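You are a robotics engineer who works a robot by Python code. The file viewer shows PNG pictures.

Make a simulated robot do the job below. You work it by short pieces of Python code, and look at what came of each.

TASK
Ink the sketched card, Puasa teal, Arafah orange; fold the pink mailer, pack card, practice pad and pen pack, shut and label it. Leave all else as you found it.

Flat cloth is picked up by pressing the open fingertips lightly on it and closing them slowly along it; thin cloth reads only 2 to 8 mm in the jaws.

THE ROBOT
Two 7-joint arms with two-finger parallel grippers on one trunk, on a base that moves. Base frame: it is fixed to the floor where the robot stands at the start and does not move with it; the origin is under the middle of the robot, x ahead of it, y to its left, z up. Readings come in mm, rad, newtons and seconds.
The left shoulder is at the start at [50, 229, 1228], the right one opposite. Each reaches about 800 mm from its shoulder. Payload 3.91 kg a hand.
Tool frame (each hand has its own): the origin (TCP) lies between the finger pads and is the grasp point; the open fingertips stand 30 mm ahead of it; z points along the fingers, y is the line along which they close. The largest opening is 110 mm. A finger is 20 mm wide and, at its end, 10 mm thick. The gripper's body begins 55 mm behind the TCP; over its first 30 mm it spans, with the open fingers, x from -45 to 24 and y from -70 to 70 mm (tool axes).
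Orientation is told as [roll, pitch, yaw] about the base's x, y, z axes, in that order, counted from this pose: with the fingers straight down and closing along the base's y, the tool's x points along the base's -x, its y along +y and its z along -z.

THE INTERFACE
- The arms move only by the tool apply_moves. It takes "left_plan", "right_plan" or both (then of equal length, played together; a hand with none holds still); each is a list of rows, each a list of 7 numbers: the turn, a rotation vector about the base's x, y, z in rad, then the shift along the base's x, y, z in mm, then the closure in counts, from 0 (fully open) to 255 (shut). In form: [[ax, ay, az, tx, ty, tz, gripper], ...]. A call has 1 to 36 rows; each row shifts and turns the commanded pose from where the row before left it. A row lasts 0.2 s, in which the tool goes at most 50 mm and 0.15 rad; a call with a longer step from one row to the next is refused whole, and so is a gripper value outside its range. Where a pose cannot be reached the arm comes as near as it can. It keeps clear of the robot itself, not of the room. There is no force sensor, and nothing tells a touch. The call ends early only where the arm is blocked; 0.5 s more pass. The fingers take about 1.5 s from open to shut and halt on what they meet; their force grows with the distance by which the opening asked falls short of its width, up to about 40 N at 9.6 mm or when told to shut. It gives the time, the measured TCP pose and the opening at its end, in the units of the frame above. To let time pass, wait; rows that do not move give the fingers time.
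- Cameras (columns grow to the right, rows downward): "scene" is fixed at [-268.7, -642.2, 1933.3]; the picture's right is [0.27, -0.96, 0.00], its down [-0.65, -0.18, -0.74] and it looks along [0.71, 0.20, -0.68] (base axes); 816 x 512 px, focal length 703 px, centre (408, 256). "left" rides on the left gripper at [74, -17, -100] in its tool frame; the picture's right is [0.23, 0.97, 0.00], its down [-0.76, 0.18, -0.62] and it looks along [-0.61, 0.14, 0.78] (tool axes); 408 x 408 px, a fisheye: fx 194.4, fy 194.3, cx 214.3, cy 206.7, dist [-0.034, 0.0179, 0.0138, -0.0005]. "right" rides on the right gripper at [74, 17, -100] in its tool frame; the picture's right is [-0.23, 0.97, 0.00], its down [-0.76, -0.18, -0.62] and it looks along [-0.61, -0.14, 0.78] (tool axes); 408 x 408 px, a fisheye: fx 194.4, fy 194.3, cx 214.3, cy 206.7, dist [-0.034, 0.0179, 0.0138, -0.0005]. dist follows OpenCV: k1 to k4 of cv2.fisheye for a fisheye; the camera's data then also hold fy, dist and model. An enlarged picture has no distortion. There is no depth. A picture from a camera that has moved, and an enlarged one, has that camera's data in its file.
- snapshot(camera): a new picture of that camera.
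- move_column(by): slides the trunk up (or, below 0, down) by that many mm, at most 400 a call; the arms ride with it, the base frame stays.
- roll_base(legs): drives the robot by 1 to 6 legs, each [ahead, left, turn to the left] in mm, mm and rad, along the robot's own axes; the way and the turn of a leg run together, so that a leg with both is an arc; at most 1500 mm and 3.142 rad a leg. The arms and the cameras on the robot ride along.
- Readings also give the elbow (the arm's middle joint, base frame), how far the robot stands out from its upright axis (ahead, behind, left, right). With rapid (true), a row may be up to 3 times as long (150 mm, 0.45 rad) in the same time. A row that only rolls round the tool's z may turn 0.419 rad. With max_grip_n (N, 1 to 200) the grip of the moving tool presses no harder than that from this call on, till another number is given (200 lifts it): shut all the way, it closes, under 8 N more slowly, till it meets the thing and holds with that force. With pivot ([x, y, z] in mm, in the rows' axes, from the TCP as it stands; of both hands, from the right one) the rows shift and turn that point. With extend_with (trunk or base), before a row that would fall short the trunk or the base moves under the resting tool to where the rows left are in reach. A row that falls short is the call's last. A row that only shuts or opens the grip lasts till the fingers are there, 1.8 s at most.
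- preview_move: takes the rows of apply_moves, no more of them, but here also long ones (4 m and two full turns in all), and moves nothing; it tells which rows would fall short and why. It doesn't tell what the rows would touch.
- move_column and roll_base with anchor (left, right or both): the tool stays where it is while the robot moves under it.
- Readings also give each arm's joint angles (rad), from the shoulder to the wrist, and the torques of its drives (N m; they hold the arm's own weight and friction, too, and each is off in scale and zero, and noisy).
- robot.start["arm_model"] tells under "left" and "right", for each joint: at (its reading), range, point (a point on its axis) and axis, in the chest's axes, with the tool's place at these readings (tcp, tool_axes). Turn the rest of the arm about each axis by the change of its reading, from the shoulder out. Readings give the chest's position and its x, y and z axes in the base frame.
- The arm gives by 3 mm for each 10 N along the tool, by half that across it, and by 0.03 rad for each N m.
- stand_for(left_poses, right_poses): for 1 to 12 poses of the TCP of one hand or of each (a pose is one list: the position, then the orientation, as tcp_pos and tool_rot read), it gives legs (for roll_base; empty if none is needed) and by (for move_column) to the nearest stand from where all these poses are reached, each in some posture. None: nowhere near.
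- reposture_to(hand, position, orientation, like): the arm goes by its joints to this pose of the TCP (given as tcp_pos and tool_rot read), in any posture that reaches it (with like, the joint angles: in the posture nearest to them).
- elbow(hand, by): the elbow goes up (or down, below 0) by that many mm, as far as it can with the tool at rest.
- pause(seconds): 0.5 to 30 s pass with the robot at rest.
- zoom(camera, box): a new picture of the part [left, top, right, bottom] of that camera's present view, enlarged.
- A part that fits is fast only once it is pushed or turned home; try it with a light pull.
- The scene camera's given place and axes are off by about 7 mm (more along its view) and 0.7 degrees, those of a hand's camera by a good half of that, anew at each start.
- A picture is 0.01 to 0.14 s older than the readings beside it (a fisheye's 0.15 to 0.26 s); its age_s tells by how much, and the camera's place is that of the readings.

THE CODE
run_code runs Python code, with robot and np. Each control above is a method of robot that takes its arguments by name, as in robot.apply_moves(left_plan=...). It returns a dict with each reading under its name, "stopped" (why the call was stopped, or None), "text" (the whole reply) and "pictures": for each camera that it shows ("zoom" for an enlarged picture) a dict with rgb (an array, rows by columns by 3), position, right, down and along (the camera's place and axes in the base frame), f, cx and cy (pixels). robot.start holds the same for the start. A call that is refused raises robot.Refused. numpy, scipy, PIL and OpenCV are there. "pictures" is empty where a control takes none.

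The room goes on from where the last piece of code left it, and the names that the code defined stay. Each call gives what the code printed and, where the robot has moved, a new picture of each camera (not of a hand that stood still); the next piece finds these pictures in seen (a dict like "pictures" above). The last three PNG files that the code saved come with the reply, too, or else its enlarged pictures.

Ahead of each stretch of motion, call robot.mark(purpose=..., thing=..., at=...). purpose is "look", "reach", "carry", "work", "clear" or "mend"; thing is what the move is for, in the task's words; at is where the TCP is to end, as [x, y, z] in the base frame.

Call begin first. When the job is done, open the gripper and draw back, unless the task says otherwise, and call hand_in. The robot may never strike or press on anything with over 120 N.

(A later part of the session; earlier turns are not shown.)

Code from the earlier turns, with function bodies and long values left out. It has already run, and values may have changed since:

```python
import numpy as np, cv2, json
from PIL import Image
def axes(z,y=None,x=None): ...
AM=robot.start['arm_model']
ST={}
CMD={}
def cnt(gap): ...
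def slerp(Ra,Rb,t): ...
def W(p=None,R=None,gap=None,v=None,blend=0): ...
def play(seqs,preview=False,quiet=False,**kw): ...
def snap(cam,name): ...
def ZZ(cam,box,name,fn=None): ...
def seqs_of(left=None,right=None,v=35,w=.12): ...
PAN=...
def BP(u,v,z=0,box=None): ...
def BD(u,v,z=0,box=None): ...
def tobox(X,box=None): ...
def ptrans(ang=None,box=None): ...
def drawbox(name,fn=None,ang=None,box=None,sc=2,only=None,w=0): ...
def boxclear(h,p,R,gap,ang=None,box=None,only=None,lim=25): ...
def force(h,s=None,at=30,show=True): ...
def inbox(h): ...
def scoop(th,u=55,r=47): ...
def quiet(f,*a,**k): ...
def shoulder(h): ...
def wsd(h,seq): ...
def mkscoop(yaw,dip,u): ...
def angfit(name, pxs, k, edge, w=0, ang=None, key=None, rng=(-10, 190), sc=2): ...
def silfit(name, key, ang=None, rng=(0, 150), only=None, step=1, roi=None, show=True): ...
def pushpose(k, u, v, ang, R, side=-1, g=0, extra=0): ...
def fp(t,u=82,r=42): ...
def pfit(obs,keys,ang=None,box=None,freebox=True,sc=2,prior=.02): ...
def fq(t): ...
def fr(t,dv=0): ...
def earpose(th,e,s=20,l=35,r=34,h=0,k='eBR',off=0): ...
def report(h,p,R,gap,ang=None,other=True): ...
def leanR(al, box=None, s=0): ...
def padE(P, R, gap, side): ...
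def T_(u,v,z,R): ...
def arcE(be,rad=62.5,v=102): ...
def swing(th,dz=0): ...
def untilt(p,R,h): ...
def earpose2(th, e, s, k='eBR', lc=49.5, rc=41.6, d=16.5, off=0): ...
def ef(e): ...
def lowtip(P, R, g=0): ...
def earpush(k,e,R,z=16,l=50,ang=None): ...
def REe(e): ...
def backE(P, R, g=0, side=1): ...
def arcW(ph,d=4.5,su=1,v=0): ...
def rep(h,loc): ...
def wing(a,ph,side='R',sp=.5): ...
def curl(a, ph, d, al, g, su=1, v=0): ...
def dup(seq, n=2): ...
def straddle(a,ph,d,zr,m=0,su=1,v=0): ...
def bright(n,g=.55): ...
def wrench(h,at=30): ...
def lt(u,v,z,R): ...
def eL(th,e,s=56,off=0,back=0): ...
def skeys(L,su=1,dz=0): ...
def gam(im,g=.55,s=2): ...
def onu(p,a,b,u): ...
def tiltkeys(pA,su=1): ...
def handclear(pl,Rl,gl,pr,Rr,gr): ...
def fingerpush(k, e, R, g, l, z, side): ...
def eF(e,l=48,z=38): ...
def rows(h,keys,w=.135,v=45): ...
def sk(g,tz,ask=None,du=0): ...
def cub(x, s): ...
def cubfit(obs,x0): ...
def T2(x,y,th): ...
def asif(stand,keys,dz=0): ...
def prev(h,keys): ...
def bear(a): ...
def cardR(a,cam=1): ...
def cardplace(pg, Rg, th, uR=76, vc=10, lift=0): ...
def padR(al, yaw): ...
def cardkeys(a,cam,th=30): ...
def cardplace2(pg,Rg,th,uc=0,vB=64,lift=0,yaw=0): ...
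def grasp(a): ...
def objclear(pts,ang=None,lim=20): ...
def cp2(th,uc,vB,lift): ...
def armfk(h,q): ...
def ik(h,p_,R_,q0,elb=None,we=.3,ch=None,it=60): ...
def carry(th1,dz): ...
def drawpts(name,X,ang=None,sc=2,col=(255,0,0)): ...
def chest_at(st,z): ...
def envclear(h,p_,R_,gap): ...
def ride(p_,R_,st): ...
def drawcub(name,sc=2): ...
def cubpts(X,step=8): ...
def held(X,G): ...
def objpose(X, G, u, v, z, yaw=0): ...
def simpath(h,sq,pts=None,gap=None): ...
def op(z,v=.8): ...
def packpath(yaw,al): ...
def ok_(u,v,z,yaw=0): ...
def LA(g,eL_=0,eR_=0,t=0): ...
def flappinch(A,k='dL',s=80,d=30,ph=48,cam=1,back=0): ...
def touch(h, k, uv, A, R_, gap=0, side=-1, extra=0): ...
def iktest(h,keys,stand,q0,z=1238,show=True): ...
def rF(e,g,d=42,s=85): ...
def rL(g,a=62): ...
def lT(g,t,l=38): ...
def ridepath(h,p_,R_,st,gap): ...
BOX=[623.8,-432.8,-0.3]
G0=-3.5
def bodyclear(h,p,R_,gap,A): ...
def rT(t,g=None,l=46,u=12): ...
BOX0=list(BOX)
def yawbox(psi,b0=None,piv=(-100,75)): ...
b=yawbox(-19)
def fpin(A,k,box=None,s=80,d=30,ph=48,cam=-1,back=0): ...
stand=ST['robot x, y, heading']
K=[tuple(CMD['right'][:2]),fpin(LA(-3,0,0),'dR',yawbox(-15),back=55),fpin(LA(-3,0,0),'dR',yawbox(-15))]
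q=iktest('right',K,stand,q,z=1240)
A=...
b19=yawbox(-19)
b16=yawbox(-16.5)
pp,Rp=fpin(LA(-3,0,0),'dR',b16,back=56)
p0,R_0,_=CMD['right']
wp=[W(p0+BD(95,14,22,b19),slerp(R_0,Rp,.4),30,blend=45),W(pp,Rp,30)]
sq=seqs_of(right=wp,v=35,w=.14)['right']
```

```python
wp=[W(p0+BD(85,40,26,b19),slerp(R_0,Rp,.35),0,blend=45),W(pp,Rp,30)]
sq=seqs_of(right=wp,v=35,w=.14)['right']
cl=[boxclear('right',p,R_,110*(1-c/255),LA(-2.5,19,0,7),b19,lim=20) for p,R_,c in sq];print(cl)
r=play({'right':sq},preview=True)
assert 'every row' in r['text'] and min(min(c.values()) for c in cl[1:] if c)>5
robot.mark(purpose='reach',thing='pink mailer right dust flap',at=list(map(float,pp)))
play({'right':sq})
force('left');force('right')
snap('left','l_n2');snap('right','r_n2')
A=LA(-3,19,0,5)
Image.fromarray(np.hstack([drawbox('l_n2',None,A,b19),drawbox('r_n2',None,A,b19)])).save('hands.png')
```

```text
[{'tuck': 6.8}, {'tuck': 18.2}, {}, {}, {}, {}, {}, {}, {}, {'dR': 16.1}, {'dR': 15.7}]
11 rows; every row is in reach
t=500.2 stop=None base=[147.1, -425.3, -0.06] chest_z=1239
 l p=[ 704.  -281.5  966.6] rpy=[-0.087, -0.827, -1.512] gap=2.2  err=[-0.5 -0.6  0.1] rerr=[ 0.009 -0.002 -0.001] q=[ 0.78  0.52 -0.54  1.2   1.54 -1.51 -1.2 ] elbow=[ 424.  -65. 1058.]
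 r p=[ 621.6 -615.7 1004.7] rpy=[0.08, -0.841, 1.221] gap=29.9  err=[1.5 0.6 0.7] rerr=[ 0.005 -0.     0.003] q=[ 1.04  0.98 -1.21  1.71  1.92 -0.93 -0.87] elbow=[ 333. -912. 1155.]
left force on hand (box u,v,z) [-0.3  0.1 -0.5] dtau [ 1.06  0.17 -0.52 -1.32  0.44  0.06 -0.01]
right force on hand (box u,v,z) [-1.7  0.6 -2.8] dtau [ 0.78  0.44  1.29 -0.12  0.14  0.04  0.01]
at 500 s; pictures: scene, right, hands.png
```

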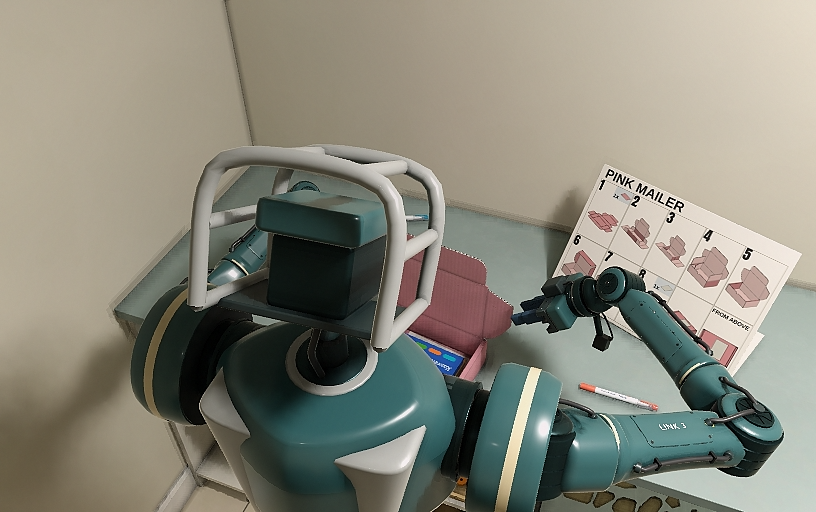

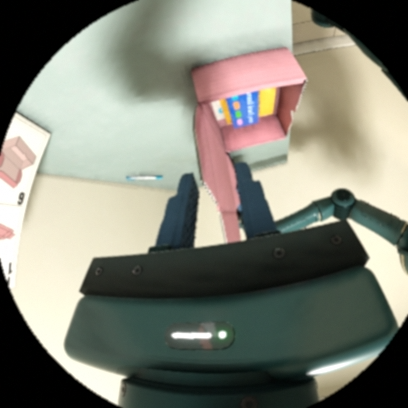

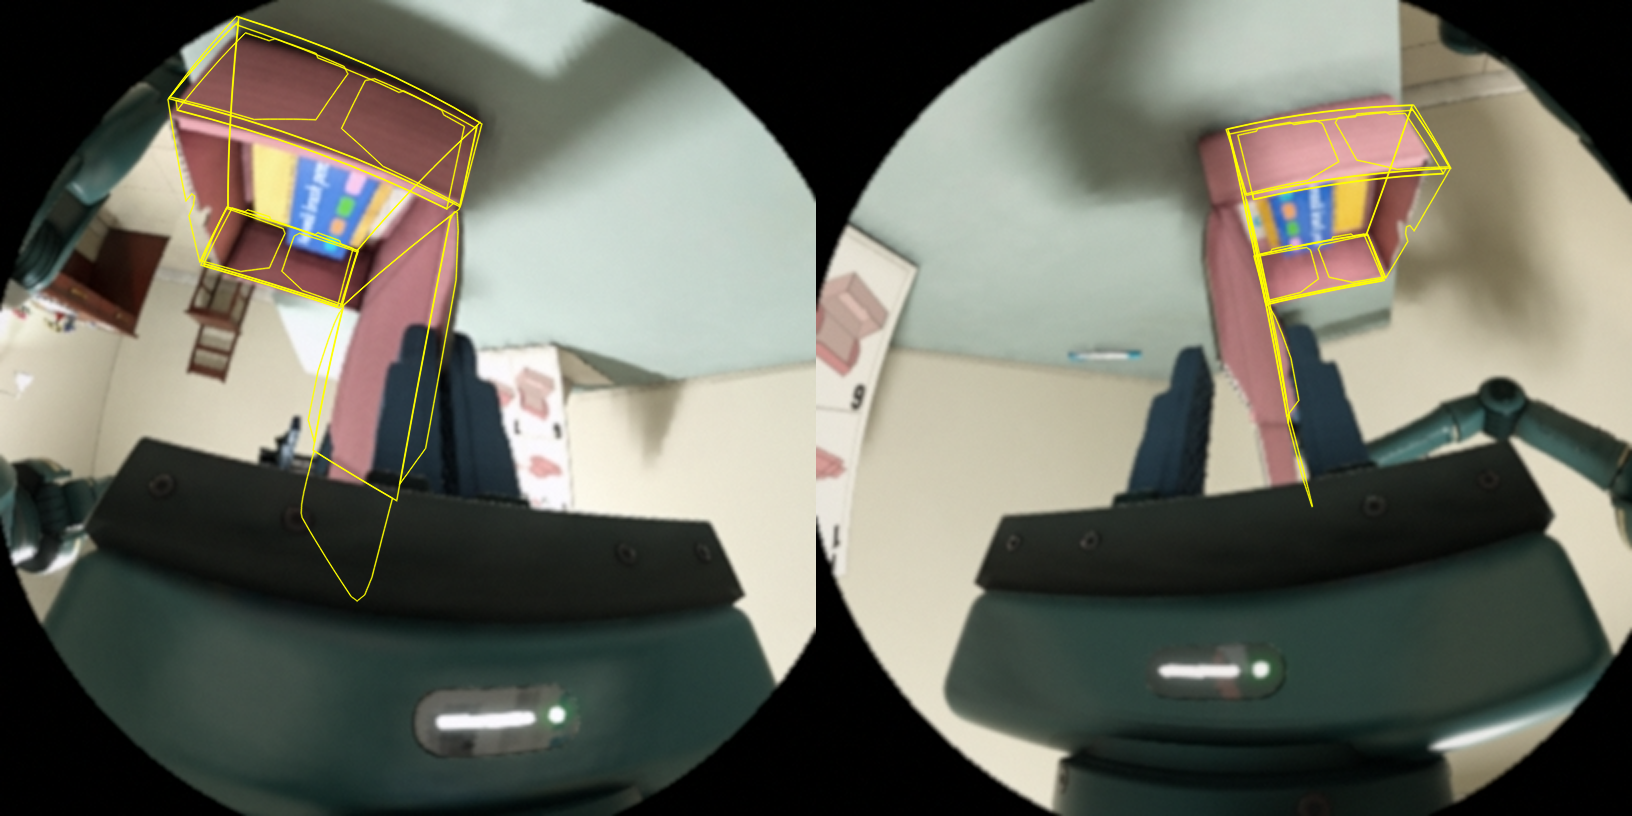

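```python
b=yawbox(-14.3);A=LA(-3,14.3,0,4)
a=drawbox('l_n2',None,A,b,sc=4);c=drawbox('r_n2',None,A,b,sc=4)
Image.fromarray(np.hstack([a[0:1050,280:1080],c[100:1150,600:1400]])).save('hands.png')
ZZ('right',[170,60,310,250],'r_n2z','z.png')
```

```text
at 500 s; pictures: hands.png, z.png
```

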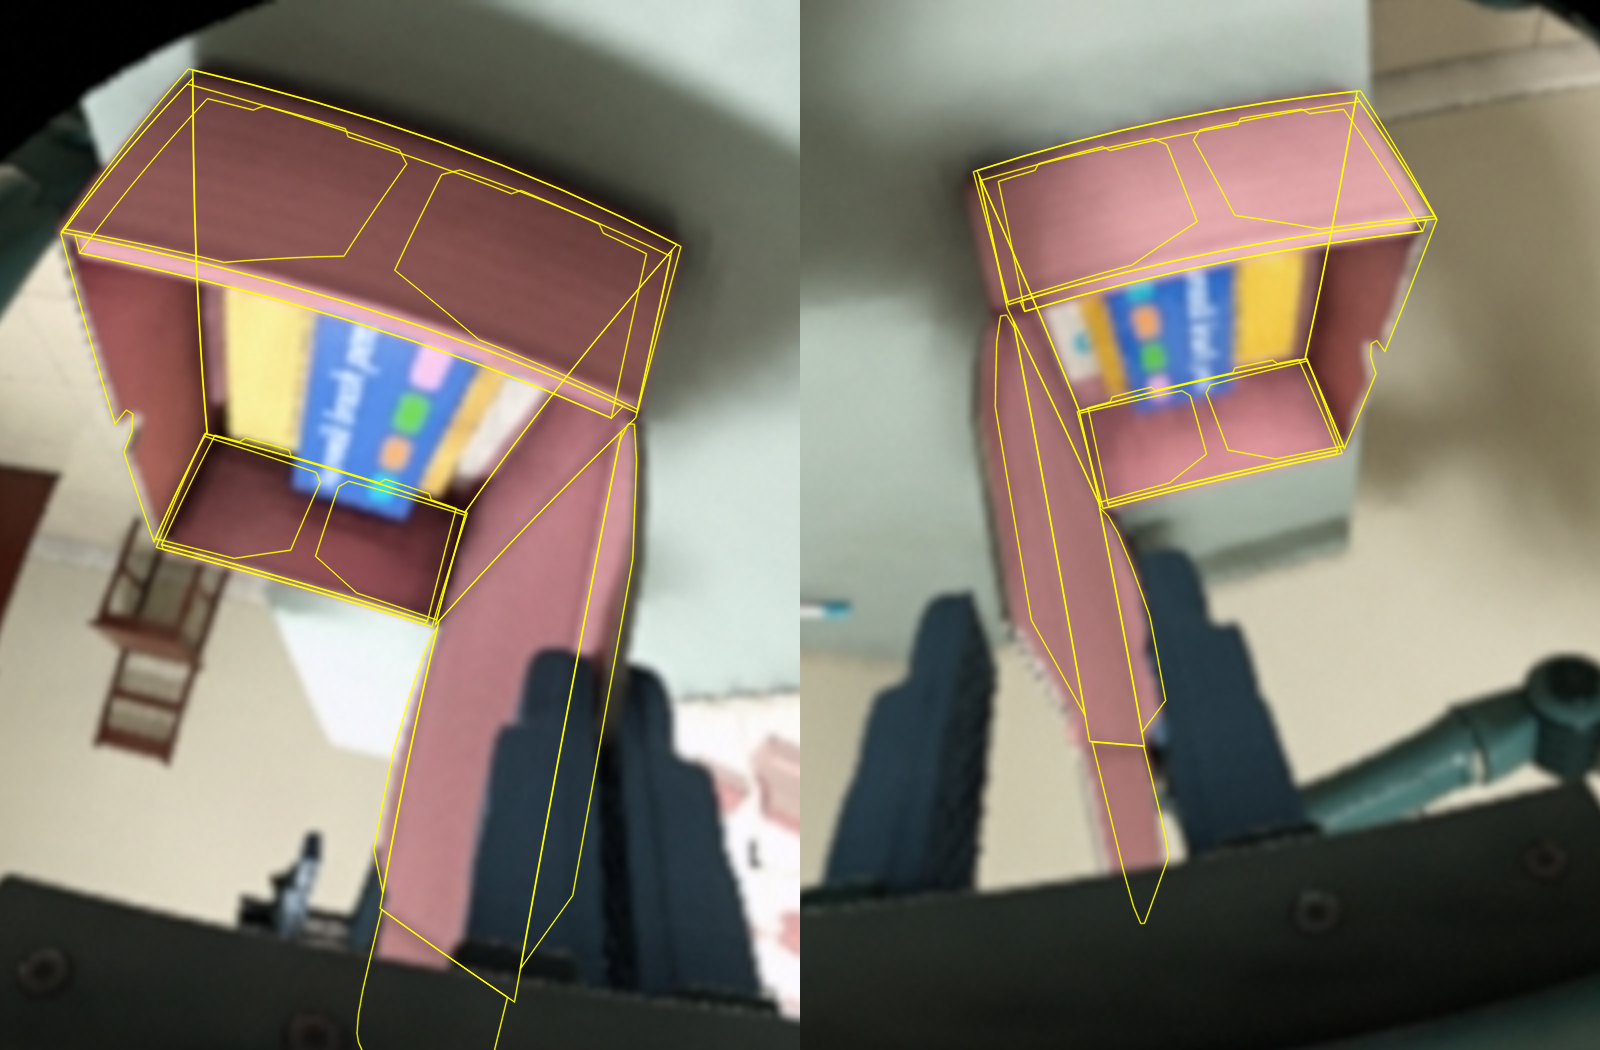

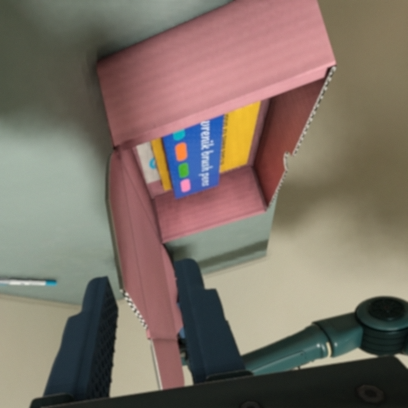

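```python
PSI=-13.8;b=yawbox(PSI);A=LA(-3,-PSI,-1)
p1,R1=fpin(A,'dR',b,back=42);p2,R2=fpin(A,'dR',b)
sq=seqs_of(right=[W(p1,R1,30,blend=8),W(p2,R2,22)],v=20)['right']
print([boxclear('right',p,R_,110*(1-c/255),A,b,lim=20) for p,R_,c in sq])
sq.append((p2,R2,255.))
r=play({'right':sq},preview=True);assert 'every row' in r['text']
robot.mark(purpose='reach',thing='pink mailer right dust flap',at=list(map(float,p2)))
play({'right':sq},max_grip_n=200)
force('left');force('right')
E=96
def both(f,g,e=E):
    bb=yawbox(PSI*(1-f));A_=LA(g,-PSI+(e+PSI)*f,-1+(e+1)*f,4)
    return fpin(A_,'dL',bb),fpin(A_,'dR',bb),A_,bb
print(np.round(both(0,-3)[0][0]-CMD['left'][0],1))
```

```text
[{'dR': 11.1}, {'dR': 9.0}, {'dR': 9.5}, {'dR': 9.5}, {'dR': 9.5}]
6 rows; every row is in reach
t=502.3 stop=None base=[147.1, -425.3, -0.06] chest_z=1239
 l p=[ 703.8 -281.7  966.5] rpy=[-0.09, -0.829, -1.512] gap=2.2  err=[-0.7 -0.8 -0. ] rerr=[ 0.007 -0.    -0.003] q=[ 0.78  0.52 -0.54  1.2   1.55 -1.52 -1.2 ] elbow=[ 424.  -68. 1058.]
 r p=[ 643.  -577.6  966.5] rpy=[0.08, -0.841, 1.281] gap=1.8  err=[ 0.4  1.5 -0. ] rerr=[ 0.004  0.    -0.002] q=[ 1.01  0.81 -1.23  1.55  1.89 -0.93 -0.95] elbow=[ 366. -878. 1126.]
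left force on hand (box u,v,z) [ 0.1 -1.  -0.4] dtau [ 1.11  0.51 -0.22 -1.48  0.3   0.26  0.05]
right force on hand (box u,v,z) [-1.1  1.1 -2.2] dtau [ 1.29  0.44  0.38  0.51  0.13 -0.07  0.05]
[-1.  -1.   0.7]
at 502 s; pictures: scene, right
```

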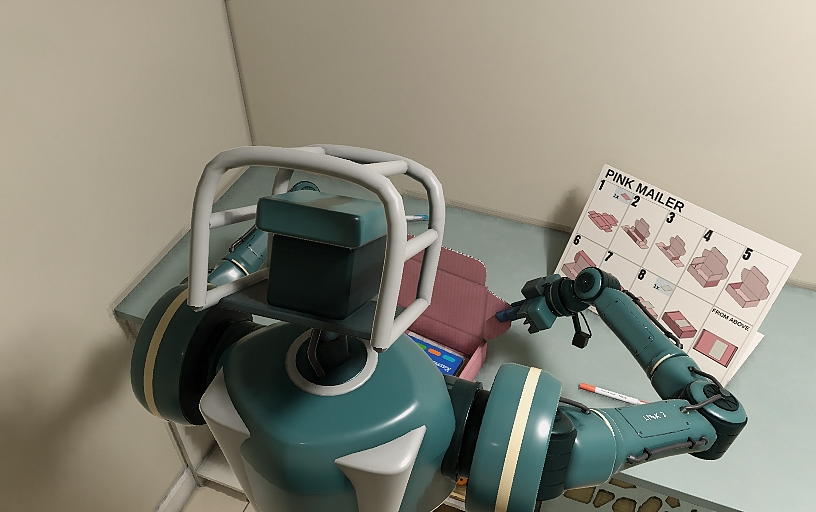

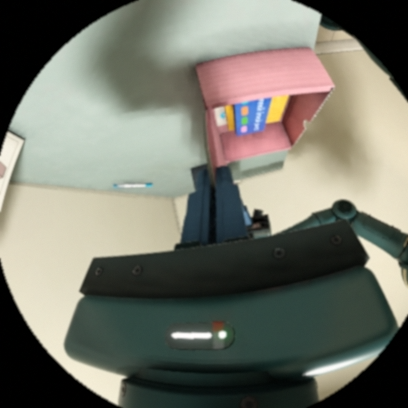

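```python
N=16;wt=np.ones(N);wt[0]=wt[-1]=.5;fs=np.cumsum(wt)/wt.sum()
SL=[];SR=[]
for f in fs:
    l_,r_,A_,bb=both(f,-3+8*f**2);SL.append((*l_,255.));SR.append((*r_,255.))
print([ (boxclear('left',*SL[i][:2],3,both(fs[i],-3+8*fs[i]**2)[2],both(fs[i],0)[3],lim=15),handclear(*SL[i][:2],3,*SR[i][:2],3)[0]) for i in (4,10,15)])
r=play({'left':SL,'right':SR},preview=True);assert 'every row' in r['text']
robot.mark(purpose='work',thing='pink mailer dust flaps',at=list(map(float,SR[-1][0])))
play({'left':SL,'right':SR})
force('left');force('right')
snap('left','l_n3');snap('right','r_n3')
A=LA(5,E,E,4)
Image.fromarray(np.hstack([drawbox('l_n3',None,A),drawbox('r_n3',None,A)])).save('hands.png')
```

```text
[({'dL': -0.0}, 226.3), ({'dL': -0.0}, 138.2), ({'dL': -0.0}, 44.5)]
16 rows; every row is in reach
t=505.9 stop=None base=[147.1, -425.3, -0.06] chest_z=1237
 l p=[ 636.6 -339.   963. ] rpy=[-0.017, -0.924, 0.11] gap=2.2  err=[-0.9 -0.7  1.2] rerr=[-0.001  0.    -0.003] q=[ 0.22  0.17 -0.61  2.03 -0.37 -1.44  0.75] elbow=[ 294. -161.  944.]
 r p=[ 634.1 -527.9  961.9] rpy=[0.015, -0.927, -0.119] gap=2.0  err=[-2.4 -0.5  0.1] rerr=[-0.    -0.002  0.003] q=[ 0.76  0.46 -1.23  1.96 -0.02 -1.5   1.3 ] elbow=[ 373. -788. 1035.]
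left force on hand (box u,v,z) [ 1.3 -4.1  1.4] dtau [ 2.55  1.71  0.49 -1.06 -0.27 -0.1  -0.  ]
right force on hand (box u,v,z) [-1.9  2.3  0. ] dtau [-0.04  0.67 -0.62 -0.22  0.13 -0.56  0.17]
at 506 s; pictures: scene, right, left, hands.png
```

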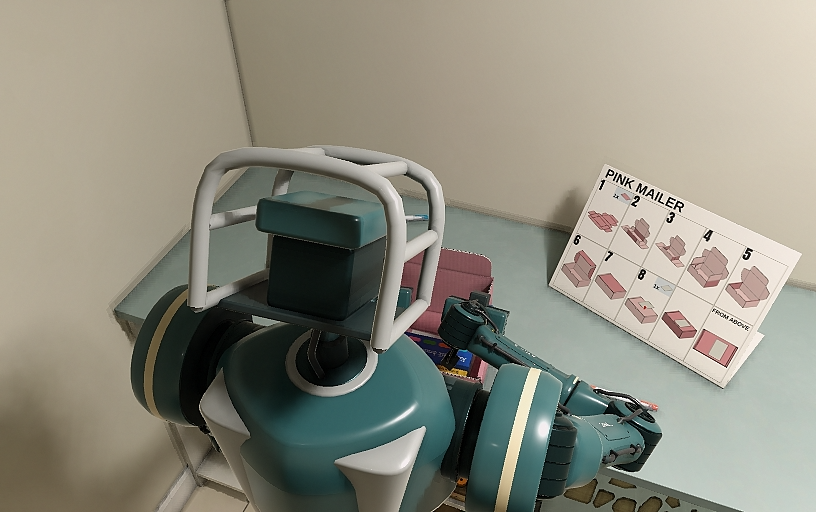

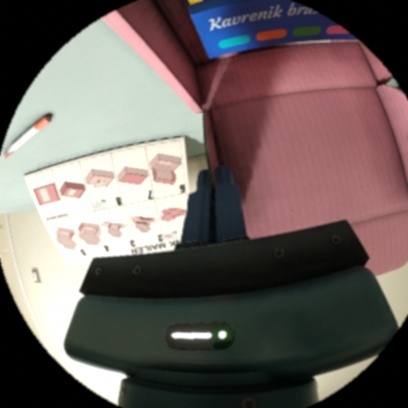

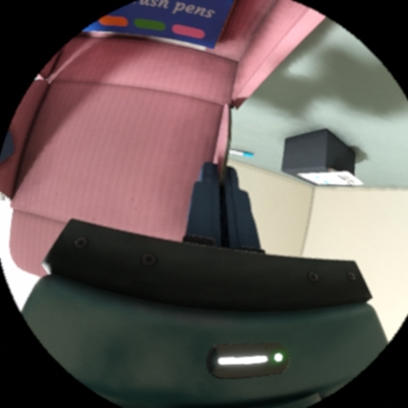

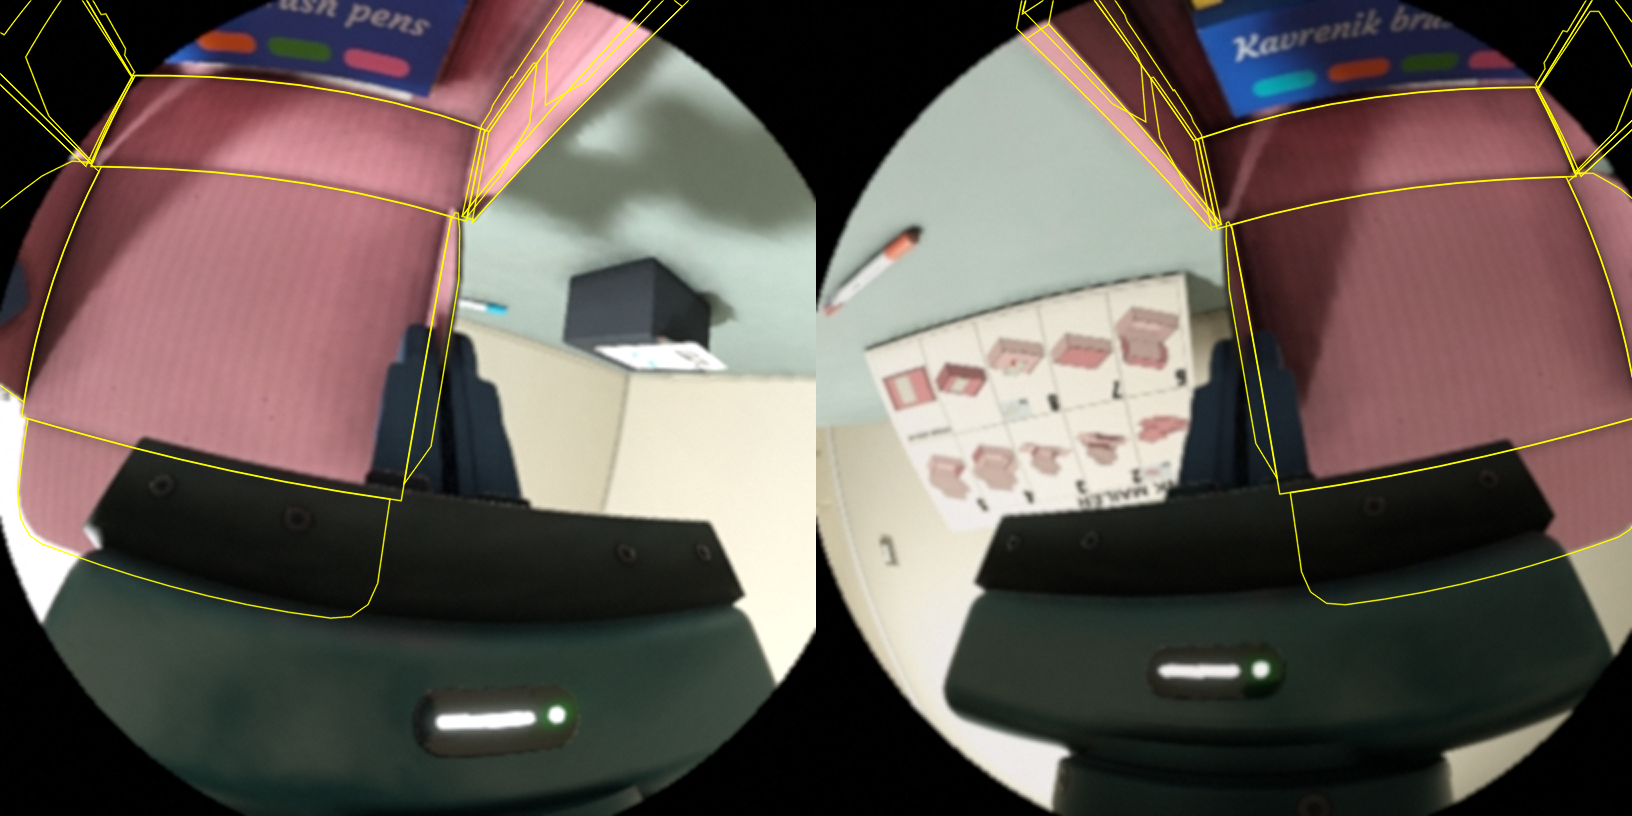

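```python
G1=38;N=7;wt=np.ones(N);wt[0]=wt[-1]=.5;fs=np.cumsum(wt)/wt.sum()
SL=[];SR=[]
for f in fs:
    l_,r_,A_,bb=both(1,5+(G1-5)*f,E-2*f);SL.append((*l_,255.));SR.append((*r_,255.))
print(envclear('left',*SL[-1][:2],3),envclear('right',*SR[-1][:2],3))
r=play({'left':SL,'right':SR},preview=True);assert 'every row' in r['text']
robot.mark(purpose='work',thing='pink mailer lid',at=list(map(float,SR[-1][0])))
play({'left':SL,'right':SR})
force('left');force('right')
snap('left','l_n4');snap('right','r_n4')
A=LA(G1,94,94,4)
Image.fromarray(np.hstack([drawbox('l_n4',None,A),drawbox('r_n4',None,A)])).save('hands.png')
```

```text
{'tab': 21, 'disp': 211, 'wall': 565} {'tab': 18, 'disp': 371, 'wall': 751}
7 rows; every row is in reach
t=507.7 stop=None base=[147.1, -425.3, -0.06] chest_z=1237
 l p=[ 596.1 -337.2  912.8] rpy=[-0.549, -1.491, 0.591] gap=2.3  err=[ 0.7 -0.9 -0.6] rerr=[ 0.001 -0.003 -0.006] q=[-0.08  0.3  -0.75  1.86 -1.3  -0.9   1.52] elbow=[ 204. -118.  938.]
 r p=[ 592.9 -529.2  913.4] rpy=[0.563, -1.492, -0.618] gap=2.2  err=[-1.5 -0.2 -0. ] rerr=[-0.001 -0.004  0.004] q=[ 0.54  0.51 -1.49  1.82 -0.96 -1.35  1.79] elbow=[ 318. -799. 1000.]
left force on hand (box u,v,z) [ 2.6 -4.8  1.6] dtau [ 2.06  2.5   1.02 -1.89 -0.1  -0.62  0.19]
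right force on hand (box u,v,z) [-2.2 -1.5  2.4] dtau [ 0.97  0.58  0.53  0.2   1.17 -0.59  0.07]
at 508 s; pictures: scene, right, left, hands.png
```

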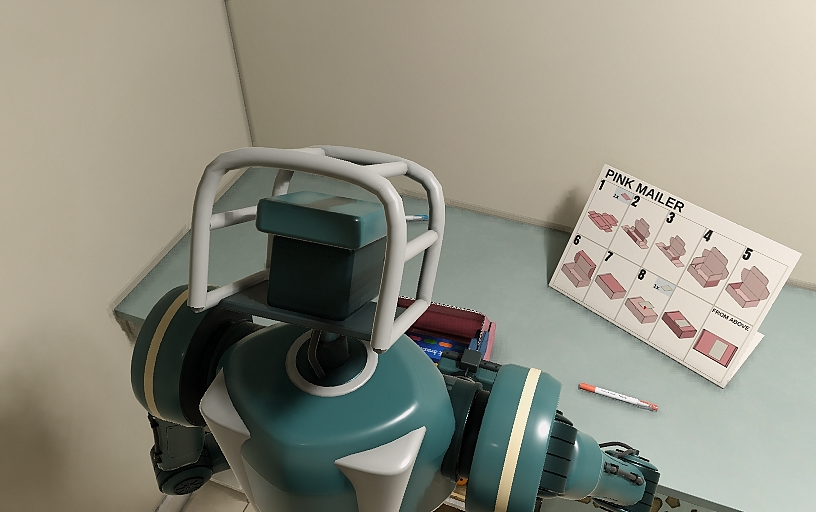

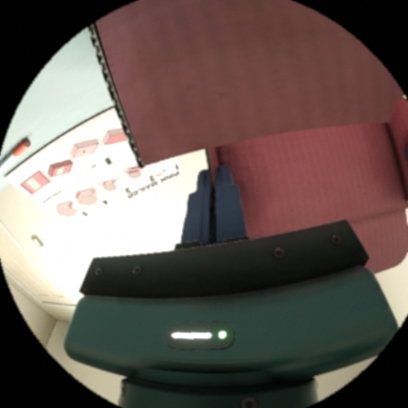

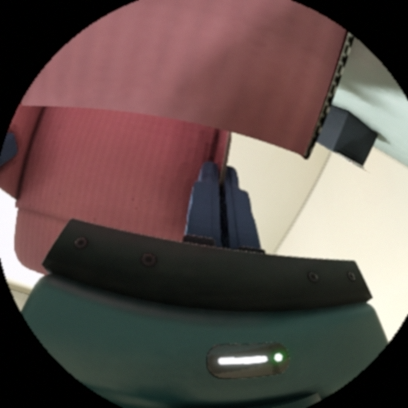

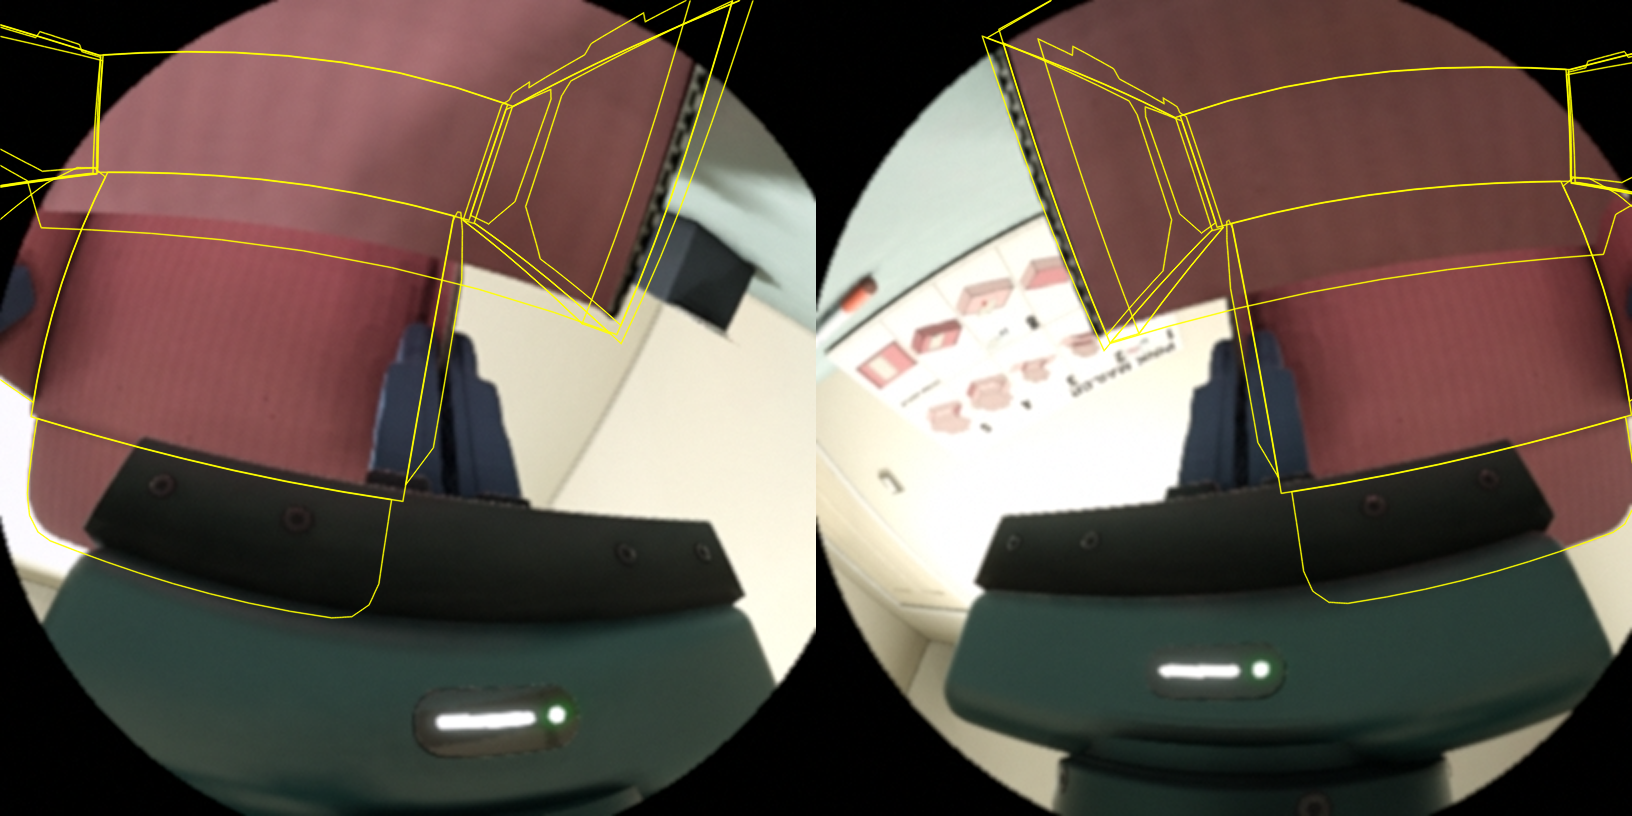

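```python
def rT2(t,g=38,l=44,u=25,R_=None): R_=RQ if R_ is None else R_;return touch('right','tuck',(u,276+l),LA(g,92,89,t),R_),R_
def rL2(g,a=40,u=25,R_=None): R_=RQ if R_ is None else R_;return touch('right','lid',(u,136.7+a),LA(g,90,90,55),R_),R_
pl,Rl=CMD['left'][:2]
for al,s in((20,-15),(30,-15),(30,0),(20,0),(30,-30)):
    RQ=leanR(al,s=s);print('al,s',al,s)
    K=[tuple(CMD['right'][:2]),fpin(LA(38,0,94),'dR',back=55),(lt(*[75,-80,235],RQ) if False else BP(75,-80,235)-30*RQ[:,2],slerp(CMD['right'][1],RQ,.8))]+[rT2(t) for t in (4,50,100)]+[rL2(38),rL2(66),rL2(90,110)]
    iktest('right',K,stand,ST['right_joint angles'],z=1237)
    print([handclear(pl,Rl,3,*rT2(t),0)[0] for t in(4,50,100)],[bodyclear('right',*rL2(g),0,LA(g,90,90,50)) for g in (38,)])
```

```text
al,s 20 -15
   [ 94. -84. 117.] [ 0.45  0.54 -1.54  1.95 -1.04 -1.47  1.74] elb [ 297. -805.  989.] wr [ 208.  -77. -306.] 0 
   [ 85. -88. 262.] [ 0.81  0.52 -0.86  2.34  0.75 -1.77  1.28] elb [ 384. -810. 1057.] wr [ 303. -122.  -16.] 0 
   [ 35. -40. 245.] [ 0.89  0.33 -0.86  1.96  0.94 -1.73  1.18] elb [ 418. -759. 1060.] wr [393. -81. -20.] 0 
   [ 35. -63. 213.] [ 0.8   0.37 -0.9   2.03  0.88 -1.69  1.2 ] elb [ 398. -768. 1042.] wr [369. -83. -51.] 0 
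   [ 35. -56. 177.] [ 0.75  0.39 -0.94  1.98  0.82 -1.6   1.15] elb [ 385. -772. 1030.] wr [376. -82. -87.] 0 
   [ 35.  51. 133.] [ 0.85  0.26 -0.94  1.48  0.85 -1.39  0.88] elb [ 415. -736. 1046.] wr [ 484.  -76. -131.] 0 
   [ 35.  34. 120.] [ 0.8   0.29 -0.95  1.54  0.82 -1.37  0.91] elb [ 403. -743. 1035.] wr [ 466.  -77. -145.] 0 
   [ 35. -44. 101.] [ 0.65  0.39 -1.    1.83  0.73 -1.4   1.06] elb [ 363. -771. 1011.] wr [ 389.  -82. -163.] 0 
[88.0, 59.6, 52.2] [[2.8, 10.5, 25.0, 1.5, 7.3, 21.3, 8.5, 8.3, 29.9, 7.4, 39.8]]
al,s 30 -15
   [ 94. -84. 117.] [ 0.45  0.54 -1.54  1.95 -1.04 -1.47  1.74] elb [ 297. -805.  989.] wr [ 208.  -77. -306.] 0 
   [ 89. -88. 260.] [ 0.85  0.7  -0.92  2.36  0.85 -1.49  1.36] elb [ 366. -855. 1083.] wr [ 305. -150.  -27.] 0 
   [ 39. -38. 244.] [ 0.93  0.5  -0.93  1.99  1.09 -1.45  1.21] elb [ 406. -805. 1079.] wr [ 396. -115.  -34.] 0 
   [ 39. -63. 213.] [ 0.84  0.54 -0.97  2.07  1.02 -1.4   1.24] elb [ 386. -814. 1062.] wr [ 371. -116.  -65.] 0 
   [ 39. -58. 177.] [ 0.78  0.54 -1.01  2.01  0.96 -1.32  1.19] elb [ 375. -815. 1050.] wr [ 377. -116. -101.] 0 
   [ 39.  53. 132.] [ 0.88  0.38 -1.01  1.49  1.06 -1.17  0.87] elb [ 410. -769. 1056.] wr [ 487. -110. -146.] 0 
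   [ 39.  34. 119.] [ 0.83  0.41 -1.03  1.55  1.03 -1.15  0.9 ] elb [ 398. -777. 1048.] wr [ 469. -111. -159.] 0 
   [ 39. -44. 100.] [ 0.68  0.52 -1.07  1.84  0.89 -1.14  1.07] elb [ 357. -808. 1028.] wr [ 390. -115. -178.] 0 
[91.1, 61.1, 52.5] [[4.5, 11.1, 23.7, 1.5, 6.5, 18.3, 4.4, 5.0, 24.5, 2.2, 32.9]]
al,s 30 0
   [ 94. -84. 117.] [ 0.45  0.54 -1.54  1.95 -1.04 -1.47  1.74] elb [ 297. -805.  989.] wr [ 208.  -77. -306.] 0 
   [ 90. -80. 261.] [ 0.93  0.67 -0.89  2.21  1.14 -1.52  1.23] elb [ 381. -850. 1095.] wr [ 350. -154.  -12.] 0 
   [ 40. -32. 243.] [ 1.    0.44 -0.92  1.77  1.37 -1.55  1.05] elb [ 424. -790. 1092.] wr [ 451. -115.  -29.] 0 
   [ 40. -56. 211.] [ 0.91  0.48 -0.95  1.85  1.32 -1.49  1.07] elb [ 406. -800. 1074.] wr [ 428. -117.  -61.] 0 
   [ 40. -51. 178.] [ 0.87  0.48 -0.98  1.8   1.28 -1.43  1.01] elb [ 398. -799. 1062.] wr [ 433. -116.  -94.] 0 
   [ 40.  59. 132.] [ 0.97  0.27 -0.99  1.2   1.31 -1.36  0.64] elb [ 436. -740. 1076.] wr [ 542. -110. -141.] 0 
   [ 40.  41. 118.] [ 0.93  0.31 -1.    1.28  1.29 -1.33  0.68] elb [ 425. -749. 1065.] wr [ 525. -111. -154.] 0 
   [ 40. -36. 100.] [ 0.78  0.45 -1.04  1.63  1.21 -1.29  0.86] elb [ 384. -788. 1039.] wr [ 448. -116. -173.] 0 
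[90.8, 61.7, 53.9] [[3.2, 15.2, 38.9, 1.5, 10.4, 33.3, 24.1, 29.5, 45.6, 27.4, 50.9]]
al,s 20 0
   [ 94. -84. 117.] [ 0.45  0.54 -1.54  1.95 -1.04 -1.47  1.74] elb [ 297. -805.  989.] wr [ 208.  -77. -306.] 0 
   [ 85. -80. 263.] [ 0.88  0.49 -0.81  2.19  1.01 -1.82  1.22] elb [ 399. -804. 1069.] wr [ 348. -124.   -0.] 0 
   [ 35. -33. 245.] [ 0.97  0.28 -0.83  1.73  1.18 -1.81  1.08] elb [ 435. -744. 1077.] wr [449. -81. -13.] 0 
   [ 35. -56. 212.] [ 0.88  0.32 -0.87  1.82  1.14 -1.77  1.1 ] elb [ 416. -755. 1056.] wr [426. -82. -46.] 0 
   [ 35. -50. 180.] [ 0.83  0.33 -0.9   1.77  1.09 -1.7   1.05] elb [ 407. -756. 1045.] wr [432. -82. -79.] 0 
   [ 35.  59. 134.] [ 0.96  0.17 -0.91  1.18  1.07 -1.53  0.7 ] elb [ 441. -708. 1071.] wr [ 540.  -76. -125.] 0 
   [ 35.  41. 119.] [ 0.91  0.2  -0.93  1.27  1.06 -1.52  0.74] elb [ 430. -717. 1058.] wr [ 523.  -77. -139.] 0 
   [ 35. -36. 101.] [ 0.74  0.32 -0.96  1.61  1.   -1.53  0.91] elb [ 389. -752. 1025.] wr [ 446.  -81. -157.] 0 
[89.3, 60.2, 53.0] [[3.2, 16.2, 42.1, 1.5, 12.7, 38.3, 29.9, 34.6, 51.2, 36.5, 60.1]]
al,s 30 -30
   [ 94. -84. 117.] [ 0.45  0.54 -1.54  1.95 -1.04 -1.47  1.74] elb [ 297. -805.  989.] wr [ 208.  -77. -306.] 0 
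   [ 88. -95. 258.] [ 0.76  0.69 -0.99  2.47  0.5  -1.5   1.46] elb [ 352. -852. 1063.] wr [ 265. -141.  -51.] 0 
   [ 38. -45. 242.] [ 0.84  0.52 -0.97  2.16  0.73 -1.4   1.37] elb [ 388. -809. 1059.] wr [ 343. -107.  -53.] 0 
   [ 38. -71. 212.] [ 0.75  0.55 -1.02  2.23  0.63 -1.37  1.41] elb [ 367. -817. 1044.] wr [ 318. -108.  -83.] 0 
   [ 38. -63. 172.] [ 0.68  0.56 -1.06  2.15  0.56 -1.25  1.37] elb [ 352. -818. 1032.] wr [ 325. -108. -122.] 0 
   [ 38.  66. 145.] [ 0.84  0.41 -1.05  1.62  0.75 -1.03  1.09] elb [ 399. -779. 1049.] wr [ 454. -101. -149.] 0 
   [ 38.  28. 119.] [ 0.74  0.46 -1.08  1.73  0.66 -1.01  1.16] elb [ 375. -791. 1033.] wr [ 416. -103. -176.] 0 
   [ 38. -51. 101.] [ 0.58  0.55 -1.11  1.98  0.47 -1.06  1.31] elb [ 331. -813. 1013.] wr [ 337. -107. -194.] 0 
[90.3, 60.4, 51.9] [[29.3, 30.8, 31.3, 26.2, 26.0, 25.8, 5.6, 1.5, 13.9, -6.7, 24.2]]
at 508 s; pictures: none, as the robot has not moved
```

```python
RQ=leanR(25,s=0)
pa,Ra=fpin(LA(38,0,94),'dR',back=56);Rc0=CMD['right'][1]
pt4=rT2(4)[0]+BD(0,5,5)
Rm=slerp(Rc0,RQ,.78)
wp=[W(CMD['right'][0],Rc0,14),W(pa+BD(3,0,2),Ra,14,v=25,blend=15),W(BP(92,-72,243)-30*Rm[:,2],Rm,0,blend=45),W(pt4,RQ,0)]
sq=[(CMD['right'][0],Rc0,cnt(14))]+seqs_of(right=wp[1:],v=38,w=.14)['right']
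A=LA(38,93,88,4)
for p,R_,c in sq:
    g=110*(1-c/255);print(np.round(tobox(p)),round(g),boxclear('right',p,R_,g,A,lim=20),envclear('right',p,R_,g)['tab'],handclear(pl,Rl,3,p,R_,g)[0],wsd('right',[(p,R_,0)]))
r=play({'right':sq},preview=True)
```

```text
[ 96. -29. 113.] 14 {'dR': -0.2} 18 54.8 [406]
[ 96. -41. 115.] 14 {'dR': 0.4} 21 55.4 [398]
[ 96. -66. 117.] 14 {'dR': 1.7} 39 56.8 [384]
[ 97. -84. 130.] 0 {'dR': 15.6} 72 60.9 [351]
[ 98. -84. 147.] 0 {} 101 65.4 [319]
[ 98. -84. 165.] 0 {} 132 70.0 [292]
[ 99. -83. 182.] 0 {} 157 79.6 [272]
[ 99. -83. 199.] 0 {} 171 96.2 [262]
[100. -83. 217.] 0 {'tuck': 12.2} 186 116.7 [260]
[100. -82. 234.] 0 {'tuck': 6.0} 202 123.9 [268]
[ 98. -79. 248.] 0 {'tuck': 11.6} 215 125.9 [286]
[ 91. -73. 258.] 0 {'tuck': 13.7} 225 124.7 [314]
[ 76. -60. 261.] 0 {'tuck': 9.2} 228 116.2 [352]
[ 51. -39. 253.] 0 {'tuck': 3.9} 221 100.8 [402]
[ 38. -27. 249.] 0 {'tuck': 7.6} 218 96.1 [428]
15 rows; every row is in reach
at 508 s; pictures: scene
```

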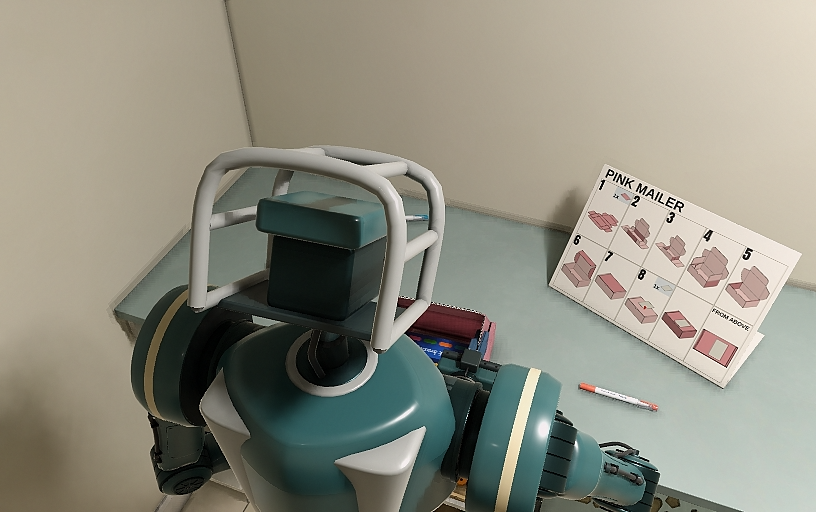

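```python
Rm=slerp(Rc0,RQ,.8)
wp=[W(pa+BD(5,0,2),Ra,18,v=25,blend=15),W(BP(138,-26,226)-30*Rm[:,2],Rm,0,blend=40),W(pt4,RQ,0)]
sq=[(CMD['right'][0],Rc0,cnt(18))]+seqs_of(right=wp,v=38,w=.14)['right']
mn=[]
for p,R_,c in sq:
    g=110*(1-c/255);bc=boxclear('right',p,R_,g,A,lim=20);mn.append(min(bc.values()) if bc else 20);print(np.round(tobox(p)),round(g),bc,wsd('right',[(p,R_,0)]))
r=play({'right':sq},preview=True)
if 'every row' in r['text'] and min(mn[4:])>5:
    robot.mark(purpose='reach',thing='pink mailer tuck flap',at=list(map(float,pt4)))
    play({'right':sq})
    force('left');force('right')
    snap('left','l_n5');snap('right','r_n5')
    Image.fromarray(np.hstack([drawbox('l_n5',None,A),drawbox('r_n5',None,A)])).save('hands.png')
```

```text
[ 96. -29. 113.] 18 {'dR': 1.8} [406]
[ 97. -41. 115.] 18 {'dR': 2.8} [398]
[ 98. -65. 117.] 18 {'dR': 4.9} [384]
[102. -81. 128.] 0 {'dR': 11.9} [355]
[107. -76. 142.] 0 {'dR': 11.0} [326]
[112. -71. 156.] 0 {'dR': 14.5} [303]
[118. -65. 171.] 0 {'dR': 19.4} [287]
[123. -60. 185.] 0 {'tuck': 19.4} [279]
[128. -55. 200.] 0 {'tuck': 18.3} [281]
[134. -49. 214.] 0 {} [291]
[138. -44. 228.] 0 {} [309]
[137. -39. 240.] 0 {} [333]
[125. -34. 250.] 0 {'tuck': 17.5} [360]
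[ 92. -31. 251.] 0 {'tuck': 8.7} [387]
[ 56. -29. 250.] 0 {'tuck': 7.9} [414]
[ 38. -27. 249.] 0 {'tuck': 7.6} [428]
16 rows; every row is in reach
t=511.5 stop=None base=[147.1, -425.3, -0.06] chest_z=1237
 l p=[ 595.4 -336.6  915.2] rpy=[-0.529, -1.488, 0.575] gap=2.1  err=[ 0.  -0.3  1.8] rerr=[ 0.001  0.001 -0.002] q=[-0.08  0.3  -0.75  1.87 -1.3  -0.9   1.51] elbow=[ 206. -121.  939.]
 r p=[ 596.8 -470.4 1049. ] rpy=[0.435, 0.001, -0.004] gap=0.0  err=[ 0.7 -0.1 -0.4] rerr=[-0.001  0.001  0.001] q=[ 1.14  0.44 -1.06  1.72  1.42 -1.54  1.09] elbow=[ 438. -787. 1128.]
left force on hand (box u,v,z) [ 0.3 -7.8  4.4] dtau [ 1.92  1.88  0.48 -2.57  0.54 -0.17  0.  ]
right force on hand (box u,v,z) [ 0.4 -0.4 -0.2] dtau [ 0.54  0.55 -0.21  0.53 -0.08  0.2  -0.02]
at 512 s; pictures: scene, right, hands.png
```

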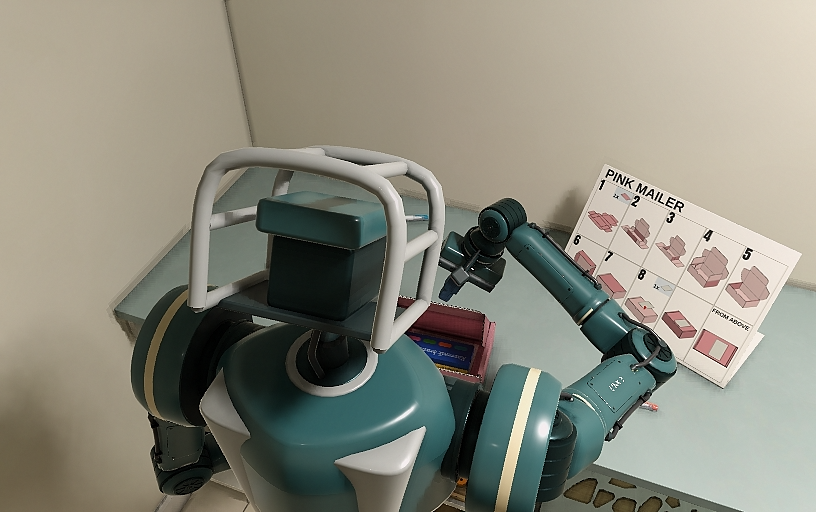

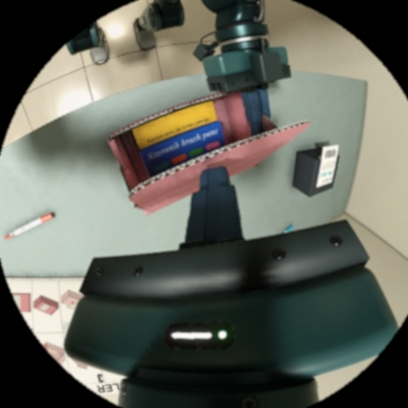

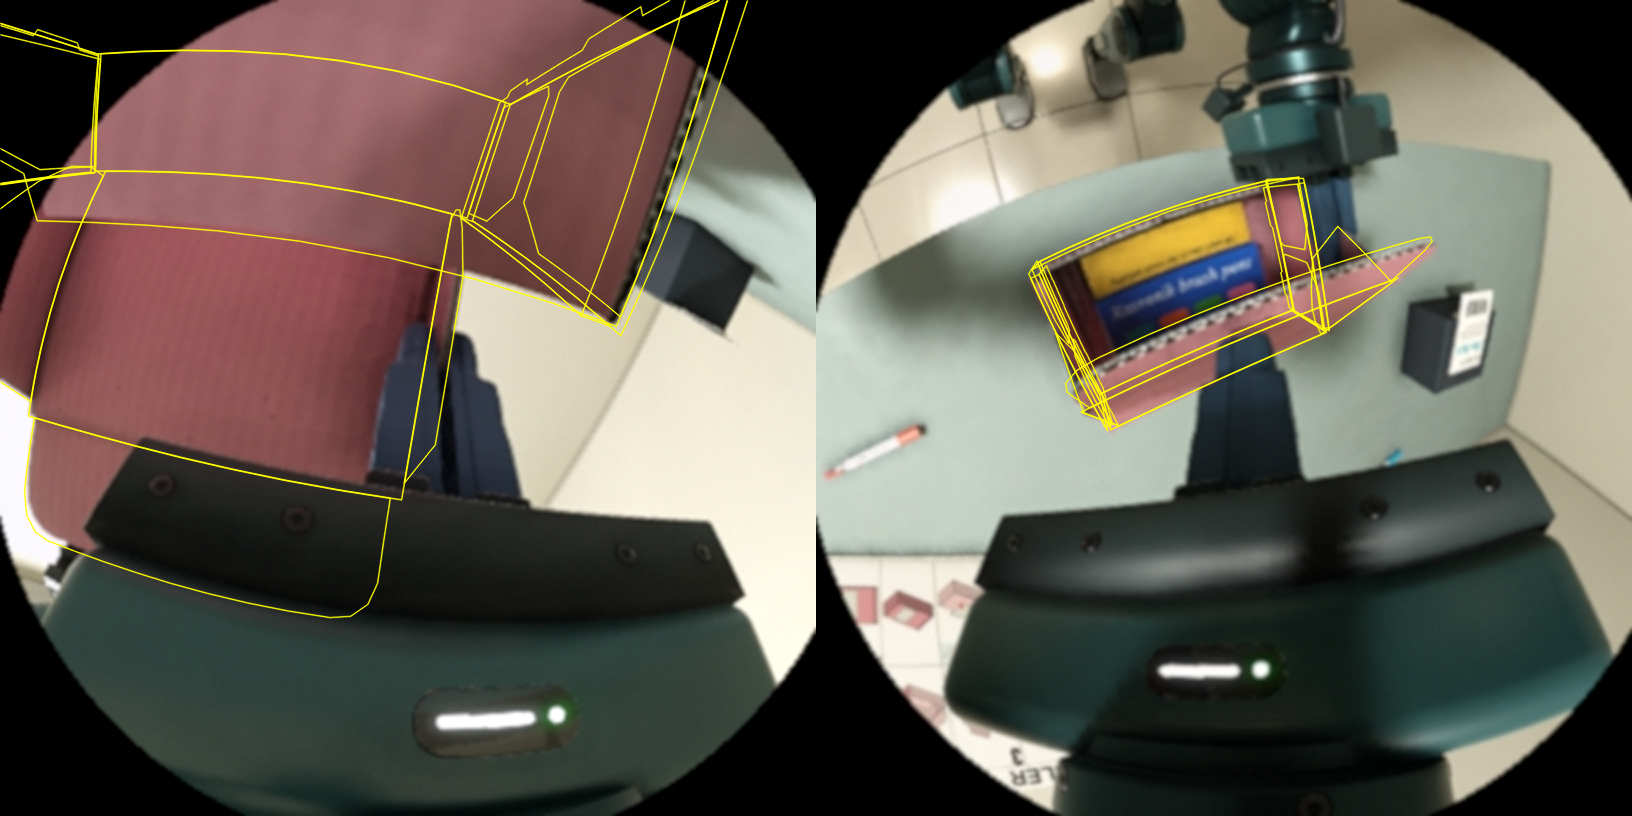

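```python
ZZ('right',[95,110,175,225],'r_n5z','z0.png')
ks=[(*rT2(t),255.) for t in (6,17,30,43,56)]
t_=prev('right',ks);assert 'every row' in t_
robot.mark(purpose='work',thing='pink mailer tuck flap',at=list(map(float,ks[-1][0])))
play({'right':ks})
force('left');force('right')
snap('left','l_n6');snap('right','r_n6');A=LA(38,93,88,56)
Image.fromarray(np.hstack([drawbox('l_n6',None,A),drawbox('r_n6',None,A)])).save('hands.png')
```

```text
t=513.0 stop=None base=[147.1, -425.3, -0.06] chest_z=1237
 l p=[ 593.2 -336.2  913.2] rpy=[-0.653, -1.5, 0.695] gap=2.1  err=[-2.2  0.1 -0.2] rerr=[ 0.001 -0.015 -0.006] q=[-0.08  0.3  -0.76  1.86 -1.32 -0.9   1.54] elbow=[ 205. -121.  937.]
 r p=[ 569.8 -469.8 1011.7] rpy=[0.439, -0.009, -0.003] gap=0.0  err=[2.5 0.4 4.4] rerr=[ 0.003 -0.009  0.002] q=[ 1.05  0.5  -1.11  1.83  1.35 -1.46  1.13] elbow=[ 425. -804. 1106.]
left force on hand (box u,v,z) [ 1.4 -9.4  1.2] dtau [ 4.13  1.21  1.59 -1.06  0.1  -0.42 -0.15]
right force on hand (box u,v,z) [-2.1  5.6  4.3] dtau [-1.47  0.95 -3.6   0.54  0.81 -1.2  -0.01]
at 513 s; pictures: scene, right, left, z0.png, hands.png
```

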